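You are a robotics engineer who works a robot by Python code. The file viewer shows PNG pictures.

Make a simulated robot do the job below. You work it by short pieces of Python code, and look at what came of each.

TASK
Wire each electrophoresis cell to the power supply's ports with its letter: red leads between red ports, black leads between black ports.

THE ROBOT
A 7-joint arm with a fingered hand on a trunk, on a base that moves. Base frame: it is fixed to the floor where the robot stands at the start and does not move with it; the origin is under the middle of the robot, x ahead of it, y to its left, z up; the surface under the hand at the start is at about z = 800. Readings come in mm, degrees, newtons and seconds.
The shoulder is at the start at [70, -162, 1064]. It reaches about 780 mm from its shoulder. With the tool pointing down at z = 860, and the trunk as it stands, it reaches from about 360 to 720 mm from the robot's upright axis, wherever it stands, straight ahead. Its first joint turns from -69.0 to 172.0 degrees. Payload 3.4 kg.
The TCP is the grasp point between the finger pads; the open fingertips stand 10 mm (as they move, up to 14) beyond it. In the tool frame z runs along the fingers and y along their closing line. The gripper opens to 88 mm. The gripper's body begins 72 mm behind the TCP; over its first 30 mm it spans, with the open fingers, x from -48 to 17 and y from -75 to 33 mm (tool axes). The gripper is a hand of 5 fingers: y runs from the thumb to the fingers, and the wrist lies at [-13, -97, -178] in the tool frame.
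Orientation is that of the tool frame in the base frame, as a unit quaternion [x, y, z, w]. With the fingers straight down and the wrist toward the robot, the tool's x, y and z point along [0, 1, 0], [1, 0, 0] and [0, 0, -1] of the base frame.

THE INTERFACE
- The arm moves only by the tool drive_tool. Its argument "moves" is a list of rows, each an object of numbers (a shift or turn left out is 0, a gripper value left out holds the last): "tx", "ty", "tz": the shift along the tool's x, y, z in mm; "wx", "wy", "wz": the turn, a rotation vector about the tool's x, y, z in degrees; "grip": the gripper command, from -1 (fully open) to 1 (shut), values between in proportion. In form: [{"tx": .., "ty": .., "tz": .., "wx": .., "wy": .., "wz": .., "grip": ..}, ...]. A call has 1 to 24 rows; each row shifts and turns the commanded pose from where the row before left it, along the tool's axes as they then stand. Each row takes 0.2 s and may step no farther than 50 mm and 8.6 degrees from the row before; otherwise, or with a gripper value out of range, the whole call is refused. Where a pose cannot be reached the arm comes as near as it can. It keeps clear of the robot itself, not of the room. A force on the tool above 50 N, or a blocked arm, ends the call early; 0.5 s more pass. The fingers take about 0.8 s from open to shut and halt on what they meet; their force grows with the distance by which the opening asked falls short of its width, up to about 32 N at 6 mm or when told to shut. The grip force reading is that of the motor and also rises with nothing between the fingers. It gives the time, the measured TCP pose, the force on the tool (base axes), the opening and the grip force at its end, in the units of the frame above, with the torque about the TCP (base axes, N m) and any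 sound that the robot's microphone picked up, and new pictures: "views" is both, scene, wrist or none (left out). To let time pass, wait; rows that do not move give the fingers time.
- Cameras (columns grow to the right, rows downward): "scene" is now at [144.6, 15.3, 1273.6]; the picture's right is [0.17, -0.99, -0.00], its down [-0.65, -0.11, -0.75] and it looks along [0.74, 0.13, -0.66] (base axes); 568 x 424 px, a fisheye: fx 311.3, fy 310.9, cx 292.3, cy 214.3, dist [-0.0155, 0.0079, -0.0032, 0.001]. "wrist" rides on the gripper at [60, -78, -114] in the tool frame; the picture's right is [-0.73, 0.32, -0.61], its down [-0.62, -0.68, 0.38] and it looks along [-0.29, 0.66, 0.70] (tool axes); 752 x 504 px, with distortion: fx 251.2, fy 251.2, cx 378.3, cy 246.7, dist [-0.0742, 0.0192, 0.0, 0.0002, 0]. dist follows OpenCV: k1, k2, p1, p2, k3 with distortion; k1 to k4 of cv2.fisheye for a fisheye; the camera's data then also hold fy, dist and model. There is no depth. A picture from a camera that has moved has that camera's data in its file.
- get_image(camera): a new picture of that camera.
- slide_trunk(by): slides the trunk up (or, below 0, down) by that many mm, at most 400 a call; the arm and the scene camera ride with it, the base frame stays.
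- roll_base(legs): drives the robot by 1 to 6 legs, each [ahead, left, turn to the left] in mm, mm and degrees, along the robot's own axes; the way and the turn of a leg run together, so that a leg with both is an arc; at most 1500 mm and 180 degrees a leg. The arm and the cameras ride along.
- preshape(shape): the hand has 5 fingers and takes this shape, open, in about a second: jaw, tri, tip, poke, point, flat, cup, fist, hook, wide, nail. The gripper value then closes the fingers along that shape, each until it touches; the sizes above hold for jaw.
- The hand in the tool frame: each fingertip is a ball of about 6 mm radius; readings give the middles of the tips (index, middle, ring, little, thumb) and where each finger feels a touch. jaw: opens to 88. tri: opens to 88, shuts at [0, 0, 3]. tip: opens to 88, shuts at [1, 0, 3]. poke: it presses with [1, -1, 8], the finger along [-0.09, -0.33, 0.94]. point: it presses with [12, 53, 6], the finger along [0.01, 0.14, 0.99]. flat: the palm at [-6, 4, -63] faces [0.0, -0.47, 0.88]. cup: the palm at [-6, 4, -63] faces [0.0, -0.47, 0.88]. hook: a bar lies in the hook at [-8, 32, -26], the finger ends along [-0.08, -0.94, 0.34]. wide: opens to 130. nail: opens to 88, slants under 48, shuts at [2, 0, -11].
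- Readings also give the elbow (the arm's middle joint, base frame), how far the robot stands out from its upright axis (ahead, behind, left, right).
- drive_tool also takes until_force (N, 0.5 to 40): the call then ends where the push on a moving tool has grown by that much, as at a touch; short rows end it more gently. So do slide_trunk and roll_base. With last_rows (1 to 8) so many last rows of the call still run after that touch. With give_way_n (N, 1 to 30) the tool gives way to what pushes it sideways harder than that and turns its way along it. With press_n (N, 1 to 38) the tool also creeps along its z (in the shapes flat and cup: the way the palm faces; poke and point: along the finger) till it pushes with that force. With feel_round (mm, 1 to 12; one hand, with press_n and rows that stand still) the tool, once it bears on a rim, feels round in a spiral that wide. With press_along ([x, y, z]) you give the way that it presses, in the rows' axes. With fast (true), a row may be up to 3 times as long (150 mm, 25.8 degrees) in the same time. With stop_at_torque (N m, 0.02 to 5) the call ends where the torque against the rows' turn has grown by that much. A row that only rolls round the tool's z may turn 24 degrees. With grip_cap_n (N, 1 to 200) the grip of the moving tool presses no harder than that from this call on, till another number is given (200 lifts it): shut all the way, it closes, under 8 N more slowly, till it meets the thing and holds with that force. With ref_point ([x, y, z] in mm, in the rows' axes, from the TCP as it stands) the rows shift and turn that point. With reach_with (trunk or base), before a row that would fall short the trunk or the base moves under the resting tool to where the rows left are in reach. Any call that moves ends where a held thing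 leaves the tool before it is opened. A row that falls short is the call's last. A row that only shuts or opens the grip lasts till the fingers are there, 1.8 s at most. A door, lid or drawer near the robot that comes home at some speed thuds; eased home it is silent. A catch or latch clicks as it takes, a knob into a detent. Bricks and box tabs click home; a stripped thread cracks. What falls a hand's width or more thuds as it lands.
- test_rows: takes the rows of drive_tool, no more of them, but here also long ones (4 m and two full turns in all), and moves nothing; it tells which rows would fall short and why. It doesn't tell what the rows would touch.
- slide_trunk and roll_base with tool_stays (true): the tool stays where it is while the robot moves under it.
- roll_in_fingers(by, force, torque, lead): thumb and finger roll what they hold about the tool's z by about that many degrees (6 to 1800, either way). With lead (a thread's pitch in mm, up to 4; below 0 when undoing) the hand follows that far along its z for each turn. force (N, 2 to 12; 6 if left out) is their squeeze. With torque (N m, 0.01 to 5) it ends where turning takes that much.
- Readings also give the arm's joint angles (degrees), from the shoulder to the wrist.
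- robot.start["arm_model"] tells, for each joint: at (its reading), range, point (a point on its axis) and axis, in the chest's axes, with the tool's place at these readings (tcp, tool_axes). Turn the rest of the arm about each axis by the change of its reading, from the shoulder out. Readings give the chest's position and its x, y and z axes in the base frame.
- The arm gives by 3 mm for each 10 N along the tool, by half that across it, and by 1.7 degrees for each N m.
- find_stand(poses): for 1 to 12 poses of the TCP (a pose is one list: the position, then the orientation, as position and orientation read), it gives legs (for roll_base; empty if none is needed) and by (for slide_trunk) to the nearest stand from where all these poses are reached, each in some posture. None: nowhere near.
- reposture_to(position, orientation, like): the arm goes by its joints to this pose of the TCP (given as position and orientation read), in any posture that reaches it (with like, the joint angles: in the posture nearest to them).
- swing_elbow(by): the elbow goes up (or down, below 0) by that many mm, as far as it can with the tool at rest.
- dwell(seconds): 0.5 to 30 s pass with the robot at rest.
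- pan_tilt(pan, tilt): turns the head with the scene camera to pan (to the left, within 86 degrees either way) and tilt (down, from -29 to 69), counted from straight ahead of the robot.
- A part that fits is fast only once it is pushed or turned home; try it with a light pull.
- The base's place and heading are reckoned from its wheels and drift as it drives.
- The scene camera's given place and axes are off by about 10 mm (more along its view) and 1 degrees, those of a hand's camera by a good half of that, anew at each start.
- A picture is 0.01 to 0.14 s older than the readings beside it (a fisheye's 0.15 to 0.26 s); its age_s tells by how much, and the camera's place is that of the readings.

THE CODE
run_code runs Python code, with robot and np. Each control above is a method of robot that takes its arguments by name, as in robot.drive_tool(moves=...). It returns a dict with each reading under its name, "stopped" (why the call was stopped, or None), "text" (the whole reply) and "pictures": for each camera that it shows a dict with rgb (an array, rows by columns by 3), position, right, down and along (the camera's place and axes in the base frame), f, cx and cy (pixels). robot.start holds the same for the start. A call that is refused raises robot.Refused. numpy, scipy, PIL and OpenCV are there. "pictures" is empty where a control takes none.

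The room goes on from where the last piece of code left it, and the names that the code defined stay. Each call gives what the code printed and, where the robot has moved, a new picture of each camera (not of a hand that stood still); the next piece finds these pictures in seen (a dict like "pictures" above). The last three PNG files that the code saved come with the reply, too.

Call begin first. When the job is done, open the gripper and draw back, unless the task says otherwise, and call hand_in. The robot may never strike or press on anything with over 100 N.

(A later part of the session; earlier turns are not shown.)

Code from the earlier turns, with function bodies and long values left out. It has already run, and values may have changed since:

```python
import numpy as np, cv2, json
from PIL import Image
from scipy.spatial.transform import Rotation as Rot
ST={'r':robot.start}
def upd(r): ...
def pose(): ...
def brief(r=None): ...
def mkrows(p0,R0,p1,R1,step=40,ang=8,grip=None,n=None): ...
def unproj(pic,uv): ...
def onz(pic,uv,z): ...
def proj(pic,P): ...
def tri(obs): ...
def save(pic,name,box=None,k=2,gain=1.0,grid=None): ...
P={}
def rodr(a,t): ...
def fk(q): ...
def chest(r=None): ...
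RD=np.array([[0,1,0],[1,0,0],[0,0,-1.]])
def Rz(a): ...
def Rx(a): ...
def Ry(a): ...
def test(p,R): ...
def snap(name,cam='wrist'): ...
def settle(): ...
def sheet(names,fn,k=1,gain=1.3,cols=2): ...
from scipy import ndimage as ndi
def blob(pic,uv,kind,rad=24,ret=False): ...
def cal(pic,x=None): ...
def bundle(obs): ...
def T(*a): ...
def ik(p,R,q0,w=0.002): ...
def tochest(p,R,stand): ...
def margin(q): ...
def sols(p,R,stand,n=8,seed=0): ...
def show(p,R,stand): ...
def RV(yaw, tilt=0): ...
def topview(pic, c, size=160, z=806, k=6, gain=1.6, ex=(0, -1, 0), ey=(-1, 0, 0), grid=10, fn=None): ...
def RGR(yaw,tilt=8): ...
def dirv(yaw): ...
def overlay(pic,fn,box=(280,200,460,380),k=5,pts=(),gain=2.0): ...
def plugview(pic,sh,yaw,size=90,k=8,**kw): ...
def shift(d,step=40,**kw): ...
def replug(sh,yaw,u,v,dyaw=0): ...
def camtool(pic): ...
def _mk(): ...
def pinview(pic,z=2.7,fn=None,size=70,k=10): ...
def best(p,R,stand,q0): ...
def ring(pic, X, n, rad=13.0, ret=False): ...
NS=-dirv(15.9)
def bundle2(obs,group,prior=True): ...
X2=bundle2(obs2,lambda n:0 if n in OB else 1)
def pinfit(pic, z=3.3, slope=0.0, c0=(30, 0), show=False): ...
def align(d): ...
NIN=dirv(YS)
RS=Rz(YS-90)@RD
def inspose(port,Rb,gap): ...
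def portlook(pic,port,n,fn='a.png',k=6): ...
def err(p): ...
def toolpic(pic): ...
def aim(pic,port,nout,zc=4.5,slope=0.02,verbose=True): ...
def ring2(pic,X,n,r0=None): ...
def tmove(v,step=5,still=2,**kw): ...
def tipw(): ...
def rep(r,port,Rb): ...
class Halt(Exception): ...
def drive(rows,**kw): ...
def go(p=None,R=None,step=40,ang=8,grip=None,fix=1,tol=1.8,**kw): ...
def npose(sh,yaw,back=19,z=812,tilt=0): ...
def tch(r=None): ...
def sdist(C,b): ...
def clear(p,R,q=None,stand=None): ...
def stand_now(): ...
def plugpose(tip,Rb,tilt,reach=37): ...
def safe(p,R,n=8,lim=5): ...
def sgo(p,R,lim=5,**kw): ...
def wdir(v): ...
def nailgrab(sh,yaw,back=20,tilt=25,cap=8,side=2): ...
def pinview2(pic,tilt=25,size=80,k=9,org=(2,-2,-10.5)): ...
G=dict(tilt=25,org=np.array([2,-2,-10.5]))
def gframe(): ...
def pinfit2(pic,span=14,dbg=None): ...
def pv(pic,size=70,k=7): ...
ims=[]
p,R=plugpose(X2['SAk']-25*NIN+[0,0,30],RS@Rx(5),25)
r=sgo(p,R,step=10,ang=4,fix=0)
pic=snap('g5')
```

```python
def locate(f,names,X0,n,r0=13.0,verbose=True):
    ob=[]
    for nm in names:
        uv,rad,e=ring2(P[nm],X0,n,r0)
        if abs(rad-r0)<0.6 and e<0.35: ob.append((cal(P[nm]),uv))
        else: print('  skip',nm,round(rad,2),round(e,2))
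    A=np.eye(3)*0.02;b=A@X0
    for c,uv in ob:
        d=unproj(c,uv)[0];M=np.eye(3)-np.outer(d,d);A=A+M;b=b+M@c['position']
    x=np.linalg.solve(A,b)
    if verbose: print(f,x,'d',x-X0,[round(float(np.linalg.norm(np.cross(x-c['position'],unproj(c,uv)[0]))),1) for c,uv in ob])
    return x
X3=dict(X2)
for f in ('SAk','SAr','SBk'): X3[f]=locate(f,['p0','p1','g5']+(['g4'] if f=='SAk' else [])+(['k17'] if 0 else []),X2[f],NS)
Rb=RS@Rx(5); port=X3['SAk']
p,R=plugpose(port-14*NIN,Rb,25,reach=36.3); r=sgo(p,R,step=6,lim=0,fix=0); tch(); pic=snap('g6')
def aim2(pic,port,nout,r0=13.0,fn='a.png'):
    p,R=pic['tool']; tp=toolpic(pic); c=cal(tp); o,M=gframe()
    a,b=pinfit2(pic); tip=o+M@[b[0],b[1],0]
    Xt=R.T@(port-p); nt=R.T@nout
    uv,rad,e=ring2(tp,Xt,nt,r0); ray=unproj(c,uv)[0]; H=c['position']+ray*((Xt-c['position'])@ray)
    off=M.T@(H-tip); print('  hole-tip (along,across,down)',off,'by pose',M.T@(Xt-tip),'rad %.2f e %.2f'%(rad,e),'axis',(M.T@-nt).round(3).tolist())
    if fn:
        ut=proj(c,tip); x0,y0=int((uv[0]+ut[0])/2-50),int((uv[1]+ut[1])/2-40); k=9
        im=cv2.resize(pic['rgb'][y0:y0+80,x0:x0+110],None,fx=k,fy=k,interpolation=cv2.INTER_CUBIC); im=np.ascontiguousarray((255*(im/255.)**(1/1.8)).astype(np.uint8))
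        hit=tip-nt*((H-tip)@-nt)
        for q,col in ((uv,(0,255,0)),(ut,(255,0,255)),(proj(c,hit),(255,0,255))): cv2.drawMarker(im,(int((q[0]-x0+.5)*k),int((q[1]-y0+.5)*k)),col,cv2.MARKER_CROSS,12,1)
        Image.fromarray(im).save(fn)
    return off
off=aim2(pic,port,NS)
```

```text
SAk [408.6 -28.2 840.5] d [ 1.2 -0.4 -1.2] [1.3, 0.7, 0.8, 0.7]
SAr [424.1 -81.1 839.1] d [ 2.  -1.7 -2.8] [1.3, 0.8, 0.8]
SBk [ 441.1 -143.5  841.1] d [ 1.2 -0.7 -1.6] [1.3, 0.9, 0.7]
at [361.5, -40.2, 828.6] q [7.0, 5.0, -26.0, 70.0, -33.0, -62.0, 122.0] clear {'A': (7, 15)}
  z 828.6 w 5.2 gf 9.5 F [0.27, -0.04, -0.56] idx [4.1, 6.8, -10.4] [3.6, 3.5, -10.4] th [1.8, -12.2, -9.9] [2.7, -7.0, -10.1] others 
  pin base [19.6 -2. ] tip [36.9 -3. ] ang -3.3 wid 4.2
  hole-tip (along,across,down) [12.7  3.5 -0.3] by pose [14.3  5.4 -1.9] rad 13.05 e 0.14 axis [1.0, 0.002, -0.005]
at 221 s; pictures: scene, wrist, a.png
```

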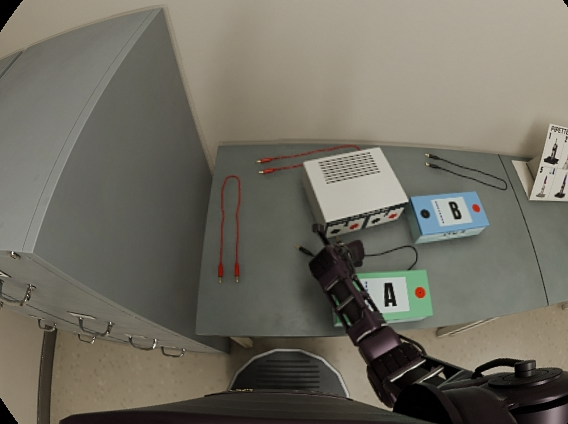

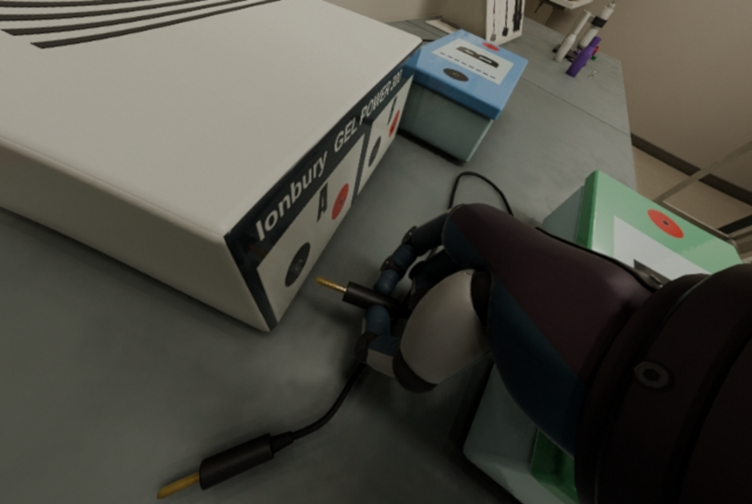

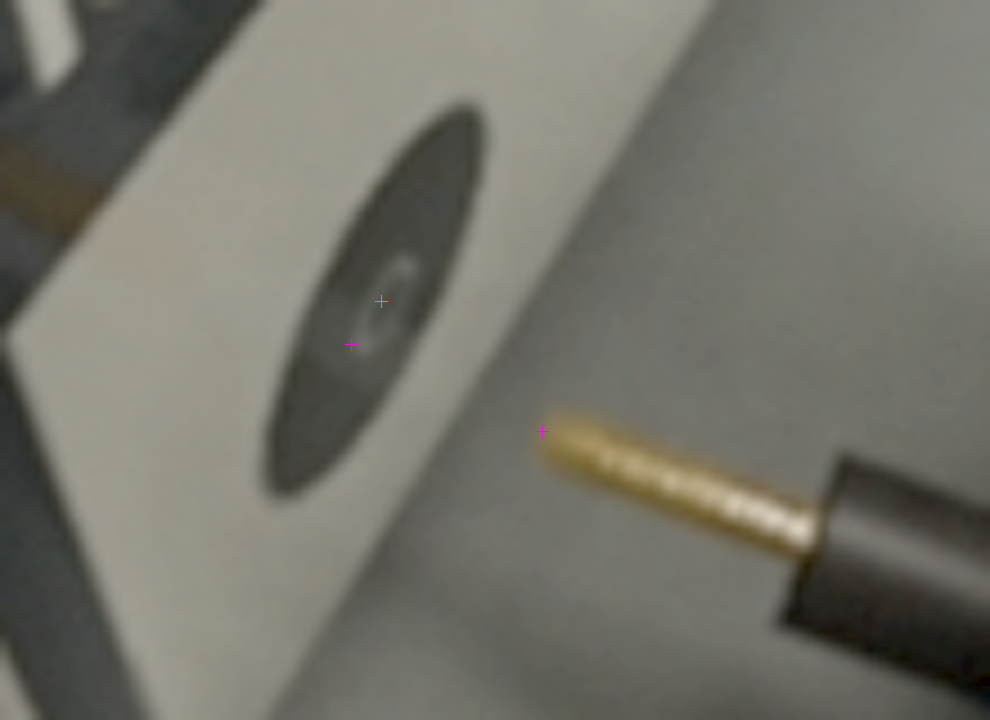

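```python
def gmove(v,rot=(0,0,0),step=3,still=2,tip=(36.5,0,0),**kw):
    # shift v and turn rot (deg) in the grasp frame, about the pin's tip
    o,M=gframe(); v=M@np.array(v,float); w=M@np.array(rot,float)
    n=max(1,int(np.ceil(max(np.linalg.norm(v)/step,np.linalg.norm(w)/2))))
    rows=[];Rk=np.eye(3)
    for i in range(n):
        d=Rk.T@v/n; rows.append(dict(tx=float(d[0]),ty=float(d[1]),tz=float(d[2]),wx=float(w[0]/n),wy=float(w[1]/n),wz=float(w[2]/n))); Rk=Rk@Rot.from_rotvec(np.radians(w/n)).as_matrix()
    if np.any(w): kw['ref_point']=(o+M@np.array(tip,float)).tolist()
    return drive(rows+[{}]*still,**kw)
r=gmove([7,3.1,-0.9],(0,0,2.5),tip=(36.9,-3,0)); tch(); pic=snap('g7'); off=aim2(pic,port,NS)
```

```text
z 829.5 w 5.2 gf 9.1 F [0.18, -0.53, -0.35] idx [4.1, 6.8, -10.4] [4.5, 4.4, -10.8] th [1.8, -12.2, -9.9] [3.1, -6.9, -9.9] others 
  pin base [19.5 -2.1] tip [36.4 -3. ] ang -3.2 wid 4.1
  hole-tip (along,across,down) [ 5.5 -1.2  0.7] by pose [ 7.9 -0.3 -0.4] rad 12.98 e 0.11 axis [0.999, -0.04, -0.001]
at 222 s; pictures: scene, wrist, a.png
```

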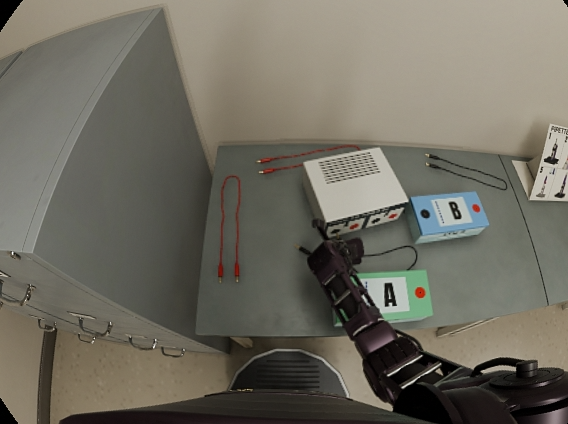

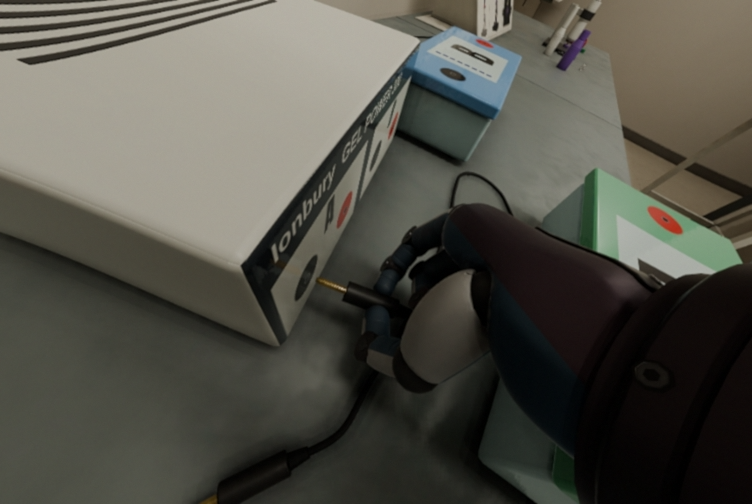

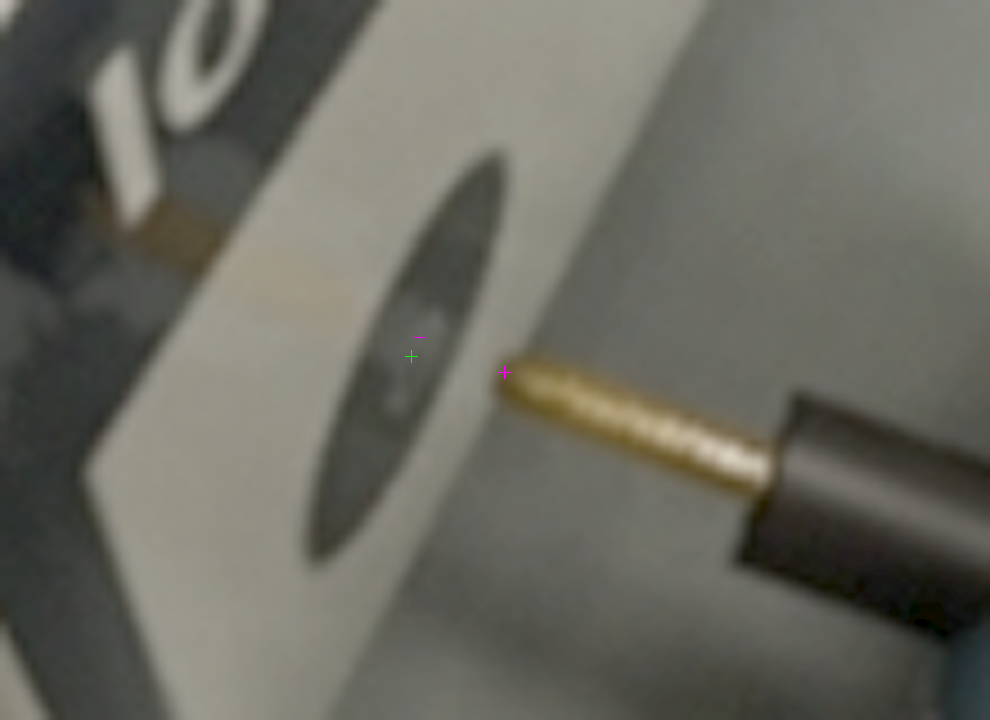

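```python
def gstate(port):
    p,R=pose(); o,M=gframe(); r=ST['r']; F=np.array(r.get('mean force',r['force']))
    print('  depth(pose) %.1f'%((M.T@(o-R.T@(port-p)))[0]+36.5),'F(along,across,down)',M.T@R.T@F,'gf',r['gripper_force'],'w',r['width'],[t for t in (r.get('touch') or []) if t],[l for l in r['text'].split('\n') if 'hear' in l or 'sound' in l or 'click' in l])
r=gmove([2,-1.3,0.3],step=1.5); gstate(port); pic=snap('g8'); off=aim2(pic,port,NS,fn='b.png')
r=gmove([11,-0.45,0],step=1,still=0,until_force=2.5); r=drive([{},{},{}]); gstate(port); pic=snap('g9')
save(np.hstack([pv(P['g8'],80,9),pv(P['g9'],80,9)]),'a.png',k=1)
```

```text
depth(pose) -5.7 F(along,across,down) [-0.2  0.2 -0.3] gf 9.2 w 5.2 [[4.4, 4.2, -10.5], [3.4, -6.8, -9.9]] []
  pin base [19.6 -1.7] tip [36.2 -2.2] ang -1.6 wid 4.2
  hole-tip (along,across,down) [ 4.2 -1.   0.9] by pose [ 6.  -0.5  0.1] rad 13.02 e 0.10 axis [0.999, -0.04, -0.001]
  [stop] stopped in row 11: the force on the tool changed by as much as was asked; the commanded pose now lies on the row's line, as far along as the tool got
  depth(pose) 2.1 F(along,across,down) [-0.9 -2.3  0.1] gf 20.7 w 4.6 [[2.2, 3.6, -8.9], [5.1, -8.1, -7.9]] []
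at 226 s; pictures: scene, wrist, b.png, a.png
```

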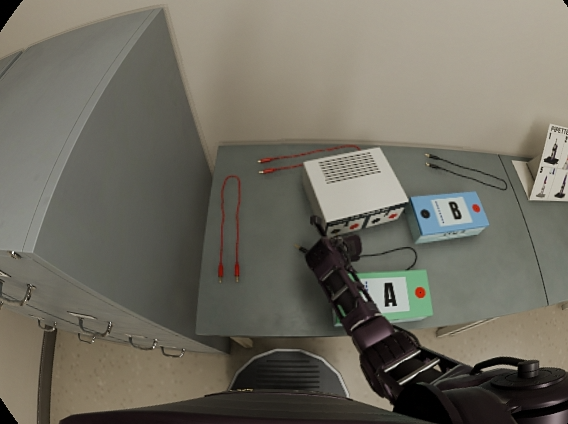

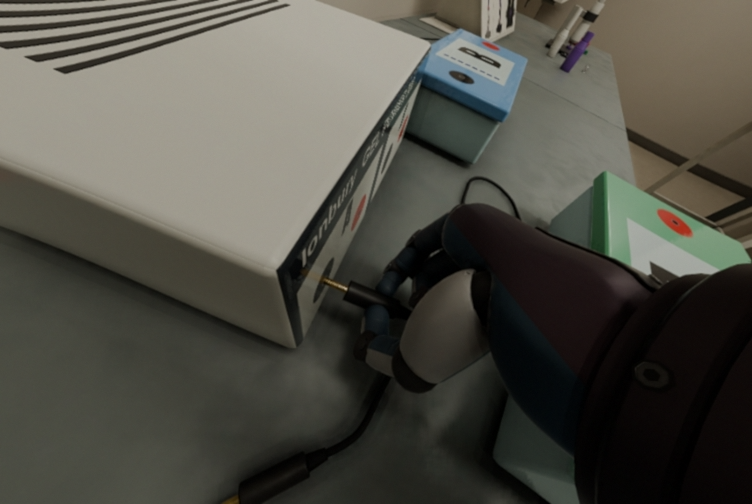

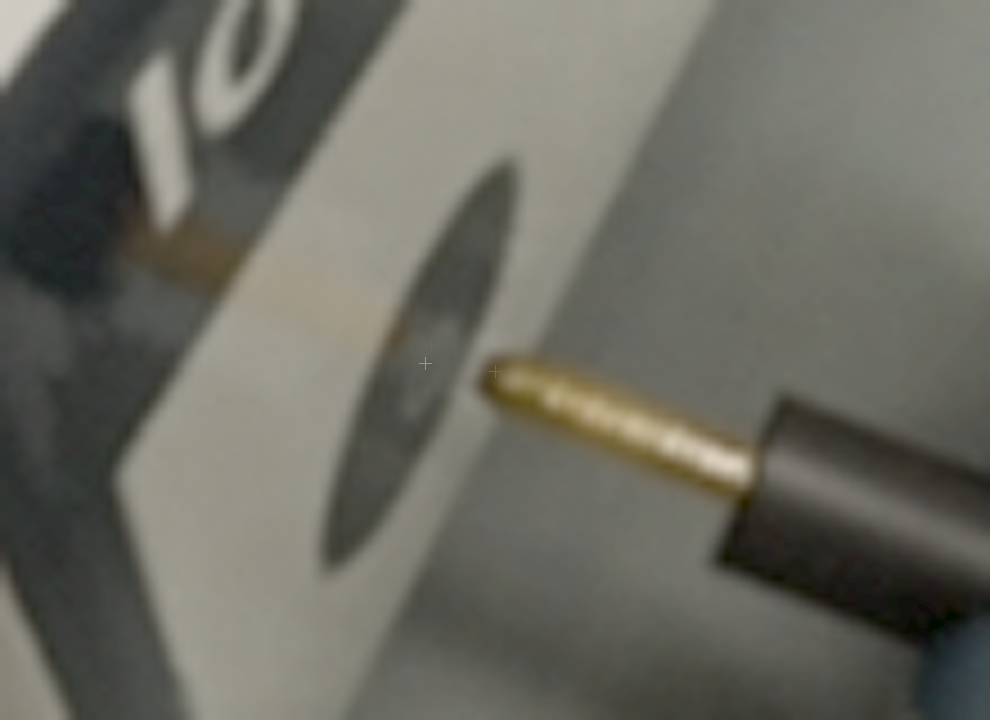

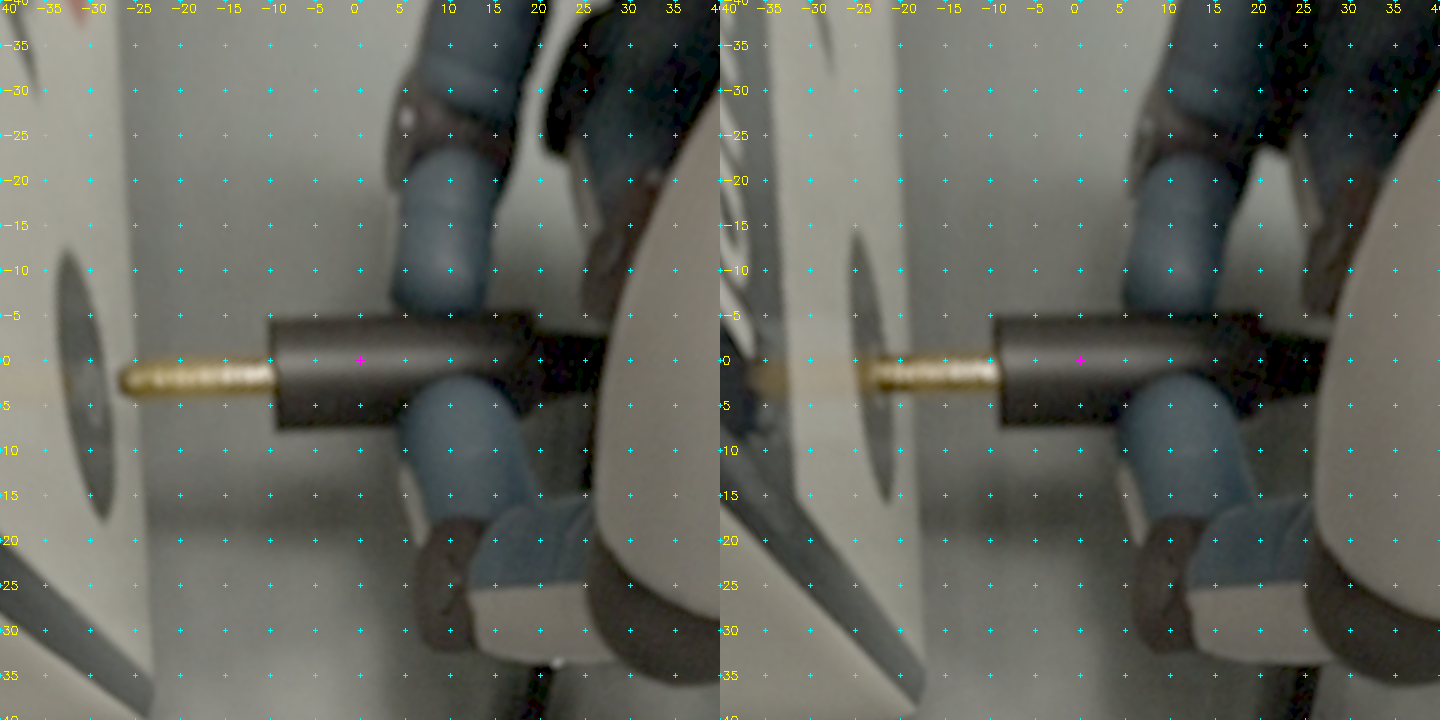

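```python
r=drive([{'grip':1},{},{}],grip_cap_n=13); gstate(port)
r=gmove([0,-0.7,0],still=3); gstate(port)
r=gmove([6,-0.25,0],step=1,still=0,until_force=6); r=drive([{},{},{}]); gstate(port); pic=snap('g10')
save(np.hstack([pv(P['g9'],80,9),pv(P['g10'],80,9)]),'a.png',k=1)
```

```text
depth(pose) 2.4 F(along,across,down) [-1.1 -1.8 -0.1] gf 13.2 w 4.6 [[3.8, 3.5, -10.1], [5.0, -7.8, -8.1]] []
  depth(pose) 2.7 F(along,across,down) [-1.5 -0.6  0.1] gf 6.1 w 5.7 [[2.1, 3.7, -10.1], [2.9, -7.6, -9.6]] []
  [stop] stopped in row 7: the force on the tool changed by as much as was asked; the commanded pose now lies on the row's line, as far along as the tool got
  depth(pose) 3.5 F(along,across,down) [-3.  -0.6  0.3] gf 12.9 w 5.2 [[2.6, 4.0, -9.8], [4.9, -7.7, -8.2]] []
at 231 s; pictures: scene, wrist, a.png
```

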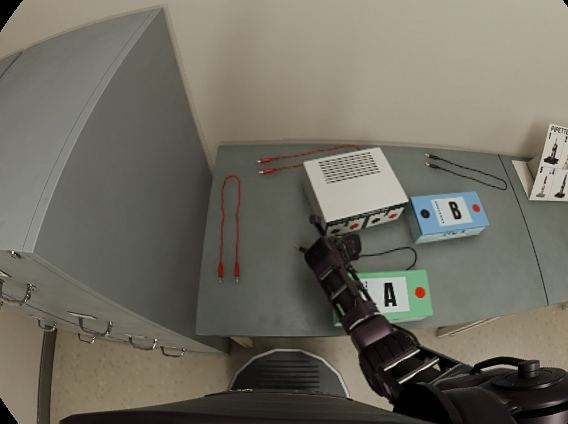

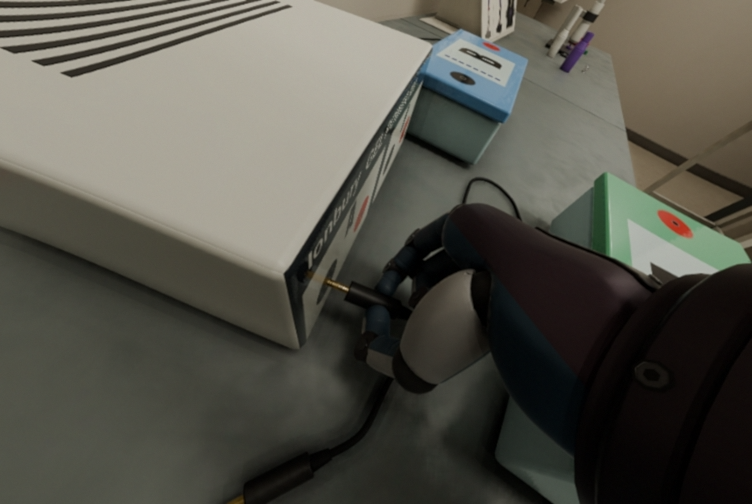

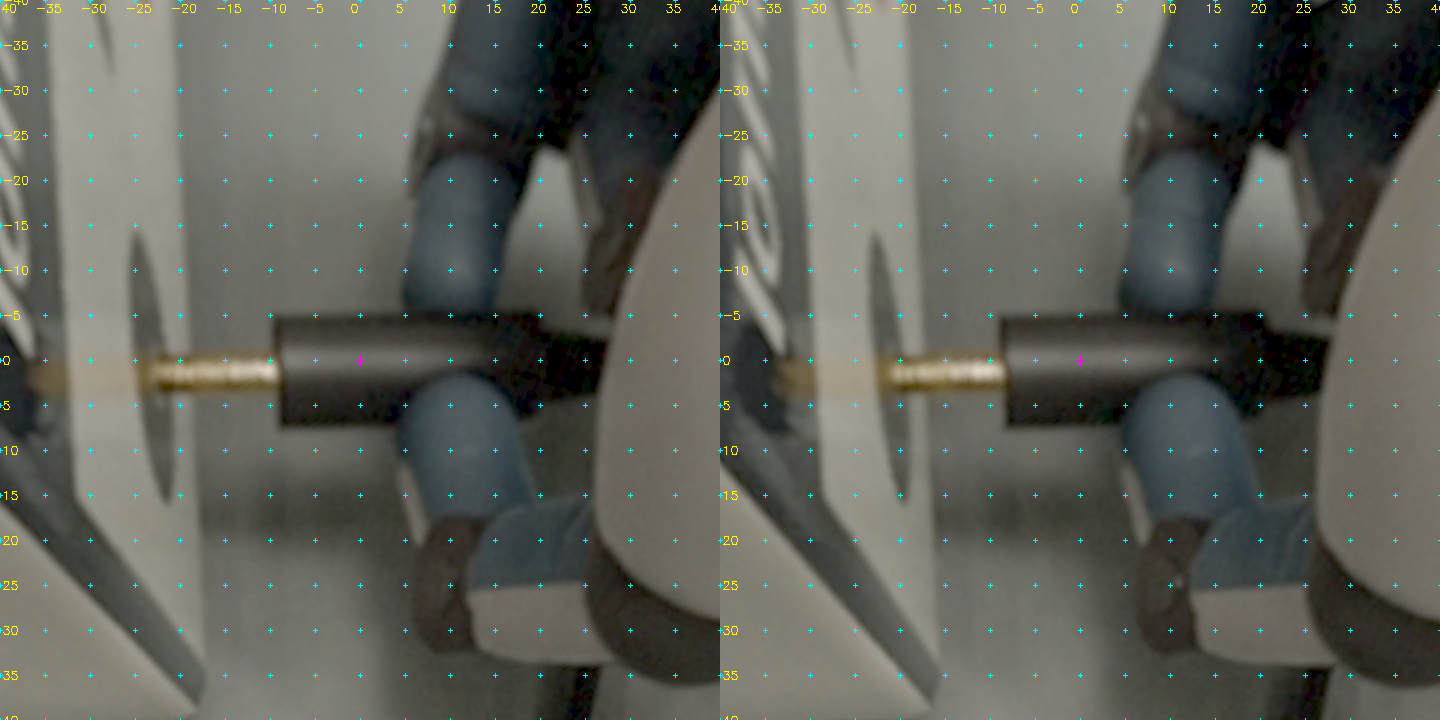

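```python
ims=[]
for i in range(3):
    r=gmove([2,-0.08,0],step=1,still=3); gstate(port); pic=snap('g11_%d'%i); ims.append(pv(pic,60,8))
    if np.linalg.norm(r['mean force'])>16: break
save(np.hstack(ims),'a.png',k=1)
```

```text
depth(pose) 4.7 F(along,across,down) [-5.7 -0.9  0.3] gf 13.4 w 5.2 [[3.0, 4.1, -10.1], [4.2, -8.0, -9.2]] []
  depth(pose) 6.1 F(along,across,down) [-7.9 -0.7  0.3] gf 12.7 w 5.2 [[2.5, 3.4, -10.2], [2.6, -7.8, -9.5]] []
  depth(pose) 5.3 F(along,across,down) [-10.3  -1.4   0.1] gf 13.2 w 5.5 [[2.1, 3.9, -9.8], [4.2, -8.0, -8.6]] []
at 235 s; pictures: scene, wrist, a.png
```

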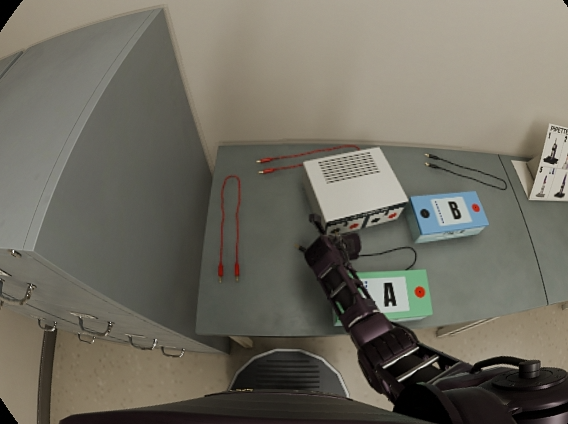

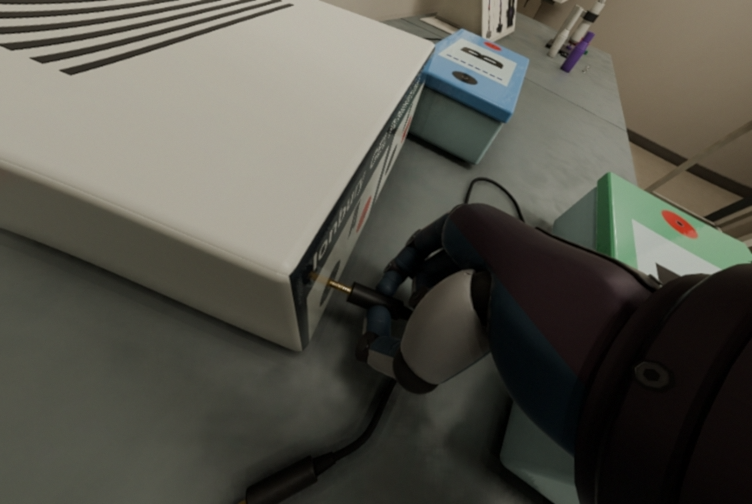

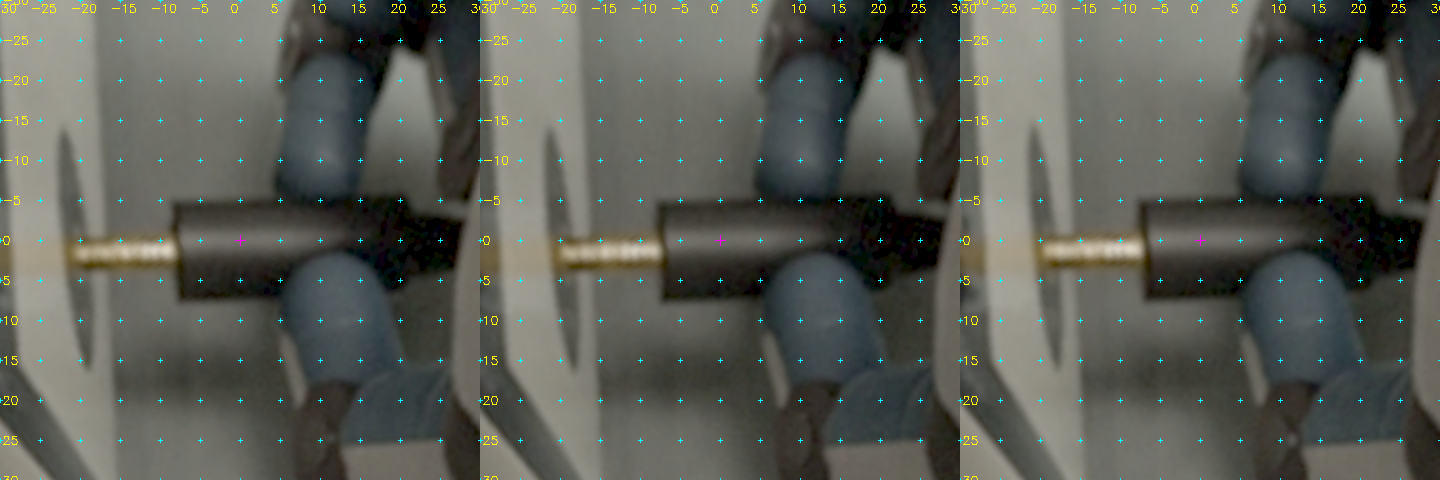

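```python
def gF():
    p,R=pose(); o,M=gframe(); r=ST['r']; return M.T@R.T@np.array(r.get('mean force',r['force']))
for v in ([0,-0.8,0],[0,-0.8,0],[0,0.4,0.8],[0,0,-1.6],[0,0,0.8]):
    r=gmove(v,still=4); print(v,end=''); gstate(port)
pic=snap('g12'); save(pv(pic,60,10),'a.png',k=1)
```

```text
[0, -0.8, 0]  depth(pose) 5.6 F(along,across,down) [-10.7  -0.5  -0.5] gf 13.0 w 5.6 [[2.0, 3.7, -8.9], [3.1, -8.8, -9.3]] []
[0, -0.8, 0]  depth(pose) 6.3 F(along,across,down) [-10.4   0.2  -0.1] gf 13.2 w 5.9 [[3.6, 3.6, -10.2], [3.2, -7.7, -10.2]] []
[0, 0.4, 0.8]  depth(pose) 5.5 F(along,across,down) [-11.4   0.2  -0.3] gf 13.3 w 5.9 [[5.2, 4.6, -8.8], [3.8, -6.9, -10.5]] []
[0, 0, -1.6]  depth(pose) 6.3 F(along,across,down) [-10.5   0.2   1.2] gf 13.0 w 5.9 [[5.9, 4.0, -9.0], [4.3, -7.8, -10.1]] []
[0, 0, 0.8]  depth(pose) 6.6 F(along,across,down) [-10.2   0.5   0.9] gf 12.6 w 5.8 [[6.0, 4.0, -8.8], [4.4, -6.6, -9.2]] []
at 240 s; pictures: scene, wrist, a.png
```

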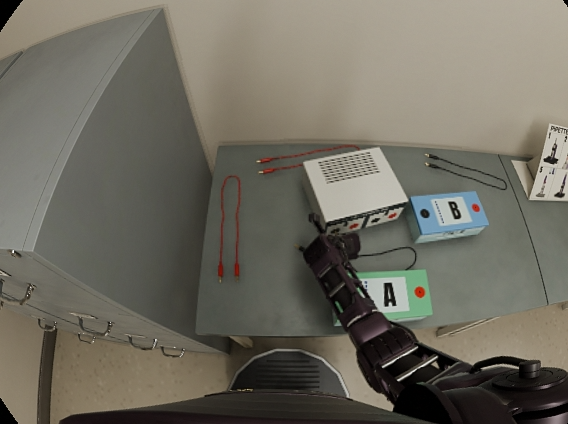

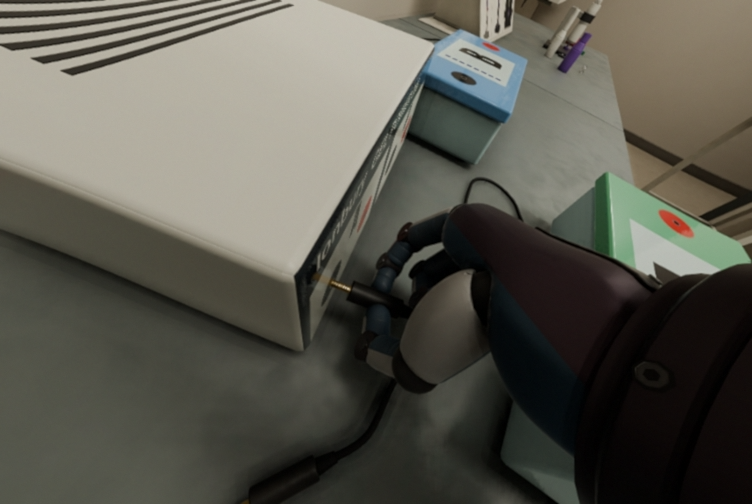

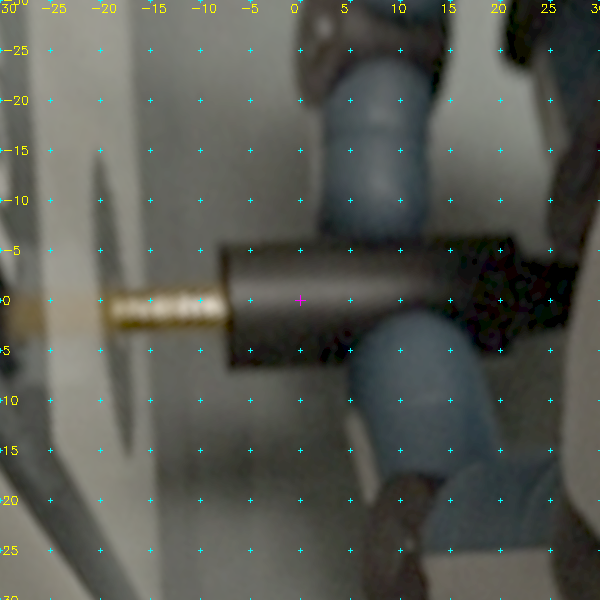

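```python
ims=[]
for i in range(3):
    F=gF(); r=gmove([2,-0.08+np.clip(0.5*F[1],-.5,.5),np.clip(0.5*F[2],-.5,.5)],step=1,still=3); gstate(port); pic=snap('g13_%d'%i); ims.append(pv(pic,60,8))
    if np.linalg.norm(r['mean force'])>15: break
save(np.hstack(ims),'a.png',k=1)
```

```text
depth(pose) 7.7 F(along,across,down) [-10.1  -0.   -0.6] gf 13.3 w 5.3 [[5.0, 3.7, -9.9], [3.5, -7.6, -9.9]] []
  depth(pose) 11.1 F(along,across,down) [-8.9 -0.9 -1. ] gf 13.5 w 5.8 [[3.1, 4.4, -9.9], [4.2, -7.8, -10.1]] []
  depth(pose) 13.0 F(along,across,down) [-9.9 -1.4 -0.9] gf 13.1 w 5.9 [[2.8, 3.7, -9.4], [3.8, -8.3, -9.9]] []
at 245 s; pictures: scene, wrist, a.png
```

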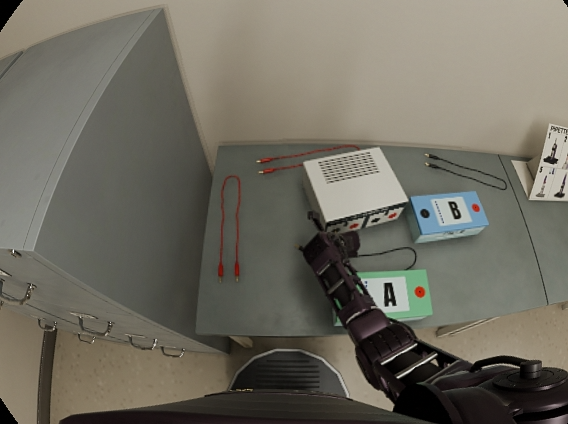

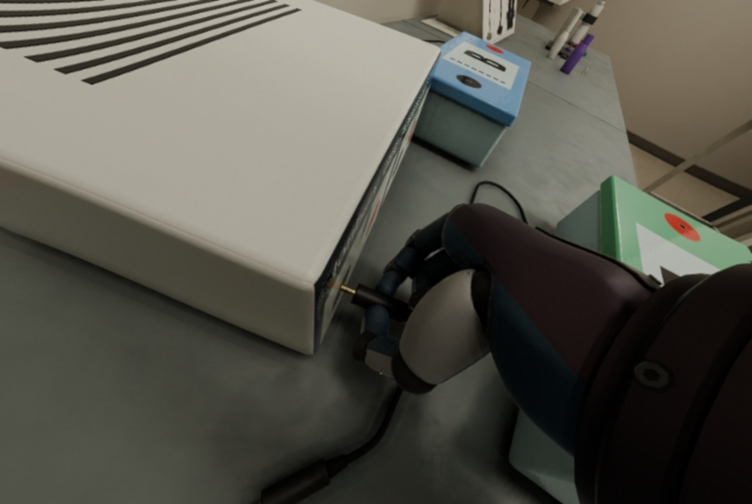

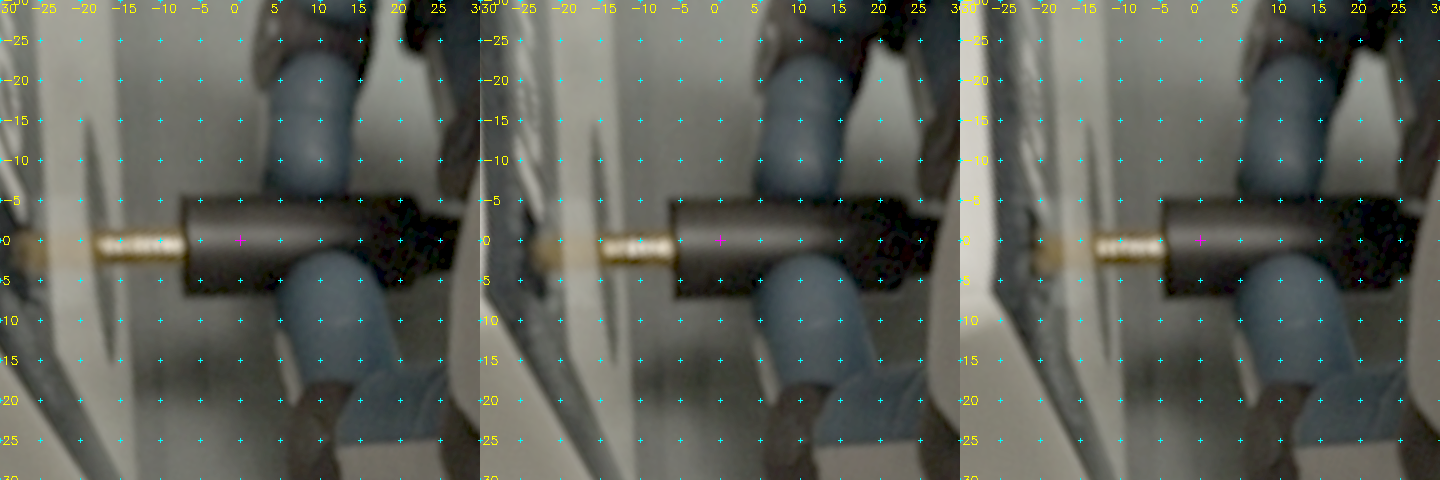

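```python
r=drive([{'grip':1},{},{},{}],grip_cap_n=21); gstate(port)
ims=[]
for i in range(3):
    F=gF(); r=gmove([2.5,-0.1+np.clip(0.5*F[1],-.6,.6),np.clip(0.5*F[2],-.6,.6)],step=1.3,still=3); gstate(port); pic=snap('g14_%d'%i); ims.append(pv(pic,60,8))
    if np.linalg.norm(r['mean force'])>16: break
save(np.hstack(ims),'a.png',k=1)
```

```text
depth(pose) 13.3 F(along,across,down) [-10.   -2.1  -1.1] gf 21.1 w 5.7 [[3.3, 4.5, -10.0], [5.6, -8.2, -9.2]] []
  depth(pose) 14.3 F(along,across,down) [-11.5  -1.2  -1.9] gf 21.0 w 5.8 [[3.0, 4.0, -10.0], [3.9, -8.3, -9.3]] []
  depth(pose) 15.7 F(along,across,down) [-12.7  -1.7  -1.5] gf 20.6 w 5.8 [[2.7, 4.4, -9.8], [4.6, -7.5, -9.9]] []
  depth(pose) 19.7 F(along,across,down) [-8.9  0.1 -0.2] gf 21.3 w 5.1 [[3.2, 5.0, -10.2], [3.5, -8.0, -9.7]] ['heard: snap']
at 249 s; pictures: scene, wrist, a.png
```

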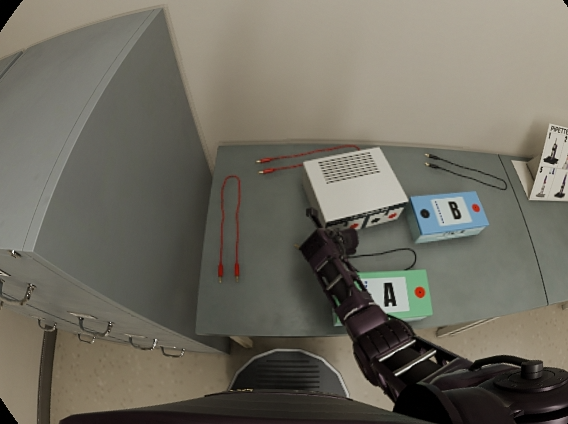

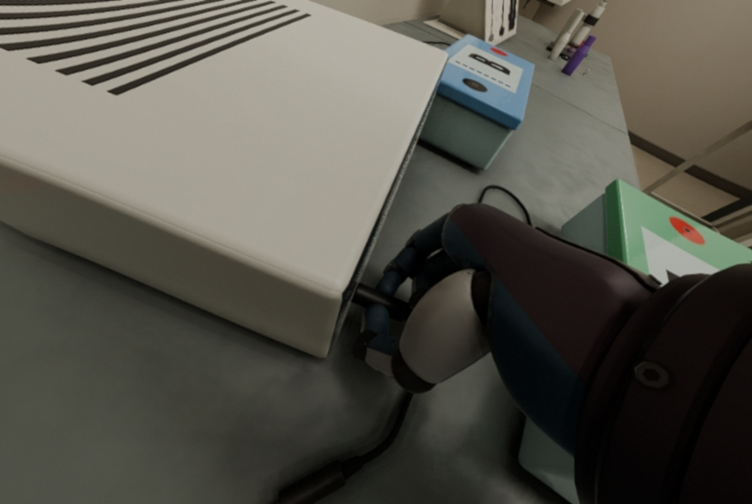

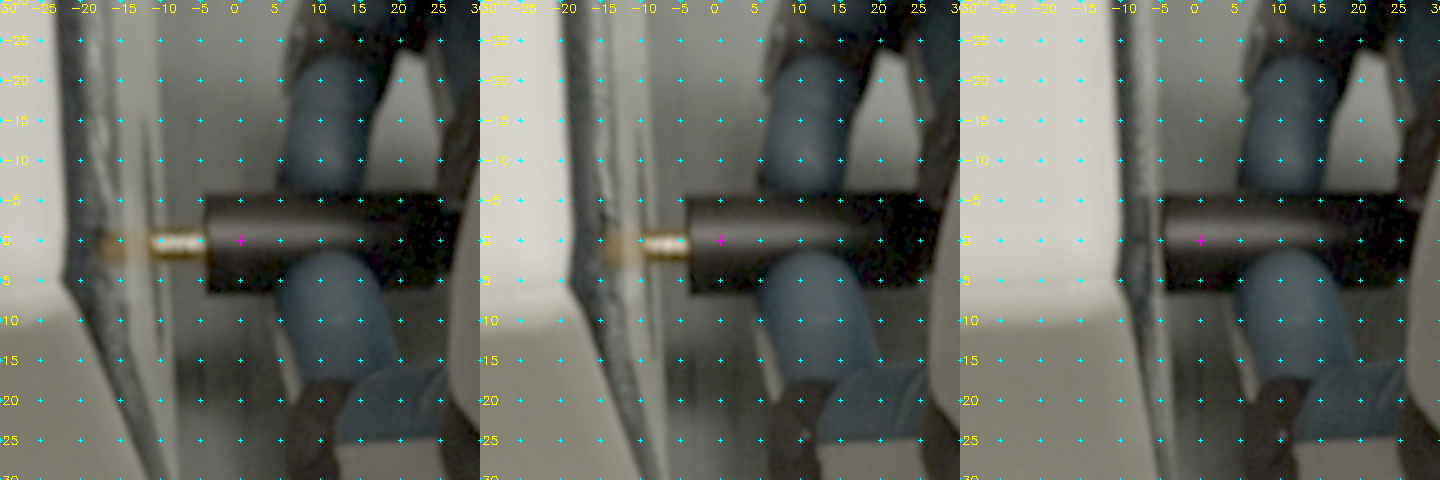

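```python
def unload(target=0,n=6,port=None):
    for i in range(n):
        F=gF(); e=F-np.array([target,0,0])
        if abs(e[0])<0.9 and np.abs(e[1:]).max()<1: break
        r=gmove(np.clip(e*[0.55,0.5,0.5],-4,4),step=2,still=3)
    gstate(port)
r=gmove([1.5,0,0],still=3); gstate(port)
unload(0,port=port); unload(2.5,port=port); pic=snap('g15'); a1=pv(pic,60,8); unload(0,port=port)
r=drive([{'grip':0.4},{},{}]); tch()
r=gmove([-4,0,-6],step=3); r=gmove([-8,0,-50],step=8); tch(); pic=snap('g16')
save(np.hstack([a1,cv2.resize(pic['rgb'][200:380,220:420],(533,480),interpolation=cv2.INTER_CUBIC)]),'a.png',k=1,gain=1.3)
```

```text
depth(pose) 19.8 F(along,across,down) [-10.4   0.7   0.2] gf 21.1 w 5.1 [[2.8, 4.6, -10.0], [4.3, -7.9, -10.1]] []
  depth(pose) 18.9 F(along,across,down) [-0.2 -0.6  0.6] gf 9.5 w 4.0 [[3.2, 3.6, -10.2], [4.0, -7.0, -9.5]] []
  depth(pose) 17.6 F(along,across,down) [ 2.9 -0.1 -0.2] gf 21.1 w 4.6 [[2.9, 4.4, -10.7], [5.2, -6.9, -9.8]] []
  depth(pose) 18.1 F(along,across,down) [ 0.4  0.2 -0.8] gf 9.6 w 4.6 [[2.2, 4.4, -10.0], [2.9, -7.7, -10.0]] []
  z 832.9 w 27.6 gf 0.0 F [0.33, -0.06, 0.5] idx [0.6, 20.2, -10.7] None th [1.2, -20.2, -11.3] None others 
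  z 890.3 w 27.4 gf 0.0 F [-0.4, 0.35, 0.62] idx [0.6, 20.2, -10.7] None th [1.2, -20.2, -11.3] None others
at 262 s; pictures: scene, wrist, a.png
```

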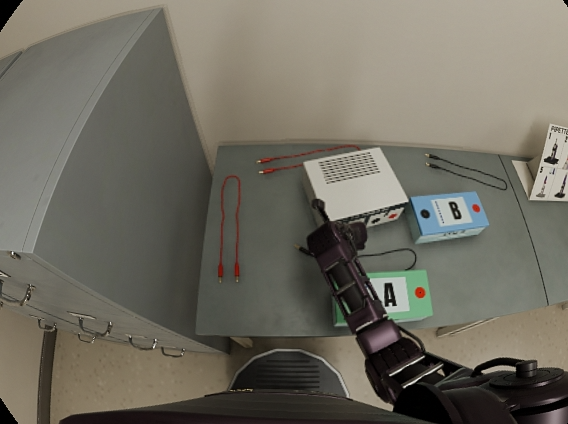

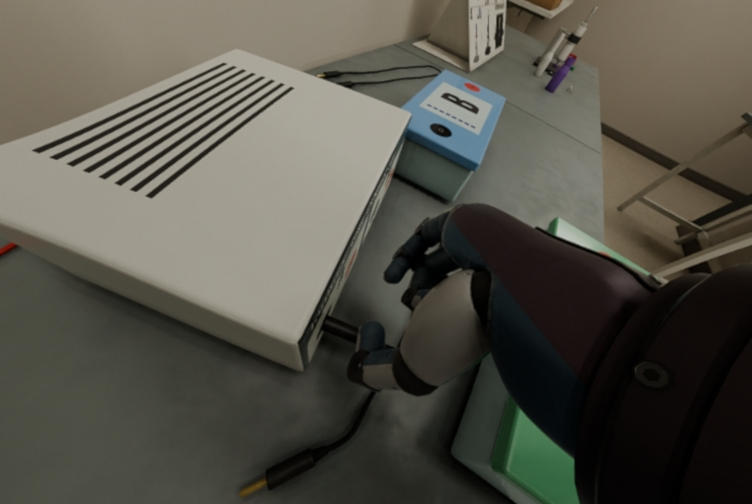

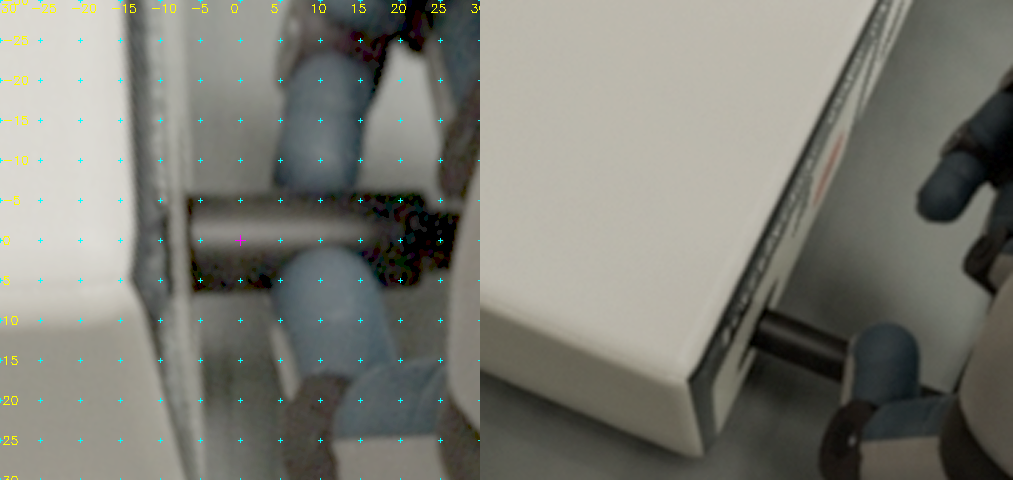

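```python
p,R=plugpose([370,40,915],Rz(55-90)@RD,25); r=sgo(p,R,step=25); pic=snap('h0')
topview(pic,(350,20),220,k=4.5,fn='a.png',gain=2)
def RV(yaw): return Rz(yaw)@np.array([[0,0,1],[0,1,0],[-1,0,0.]])
def evalst(sts,poses,q0):
    for st in sts:
        out=[]
        for p,R in poses:
            q,m=best(p,R,st,q0); out.append((round(m),q.round(0).astype(int).tolist(),{k:v for k,v in clear(p,R,q,st).items() if k!='table'}))
        print(st); [print('    ',o) for o in out]
pick=npose(np.array([368,68,806.]),60,z=807,tilt=25)
evalst([(-300,100,0,1300),(-300,100,0,1200),(-250,150,0,1300),(-250,50,0,1300)],[pick]+[plugpose(X3['Ak']-[0,0,17],RV(y),25) for y in (0,-25)],np.array([10,20,-40,80,0,-20,0.]))
```

```text
at [352.0, 10.8, 904.3] q [3.0, 20.0, -36.0, 96.0, -16.0, -57.0, 91.0] clear {'PS': (27, 0)}
(-300, 100, 0, 1300)
     (-13, [48, -8, -6, 12, -27, -18, 71], {'PS': (20, 2), 'A': (9, 19)})
     (55, [23, 46, -58, 89, -8, 2, -20], {'A': (15, 13)})
     (47, [8, 31, -38, 97, -24, -25, -16], {'A': (15, 13)})
(-300, 100, 0, 1200)
     (22, [38, -1, -21, 55, -4, -50, 62], {'PS': (20, 2), 'A': (9, 19)})
     (36, [35, 57, -64, 108, 12, -11, -28], {'A': (15, 13)})
     (28, [15, 39, -39, 116, -7, -42, -24], {'A': (15, 13)})
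(-250, 150, 0, 1300)
     (24, [28, 1, -14, 50, -5, -34, 56], {'PS': (20, 2), 'A': (9, 19)})
     (48, [9, 53, -46, 96, -11, 7, -19], {'A': (15, 13)})
     (39, [-4, 39, -31, 105, -27, -21, -11], {'A': (15, 13)})
(-250, 50, 0, 1300)
     (13, [33, -10, -17, 38, -24, -33, 75], {'PS': (20, 2), 'A': (9, 19)})
     (43, [15, 43, -55, 101, -20, -9, -15], {'A': (15, 13)})
     (39, [1, 26, -39, 105, -33, -32, -16], {'A': (15, 13)})
at 265 s; pictures: scene, wrist, a.png
```

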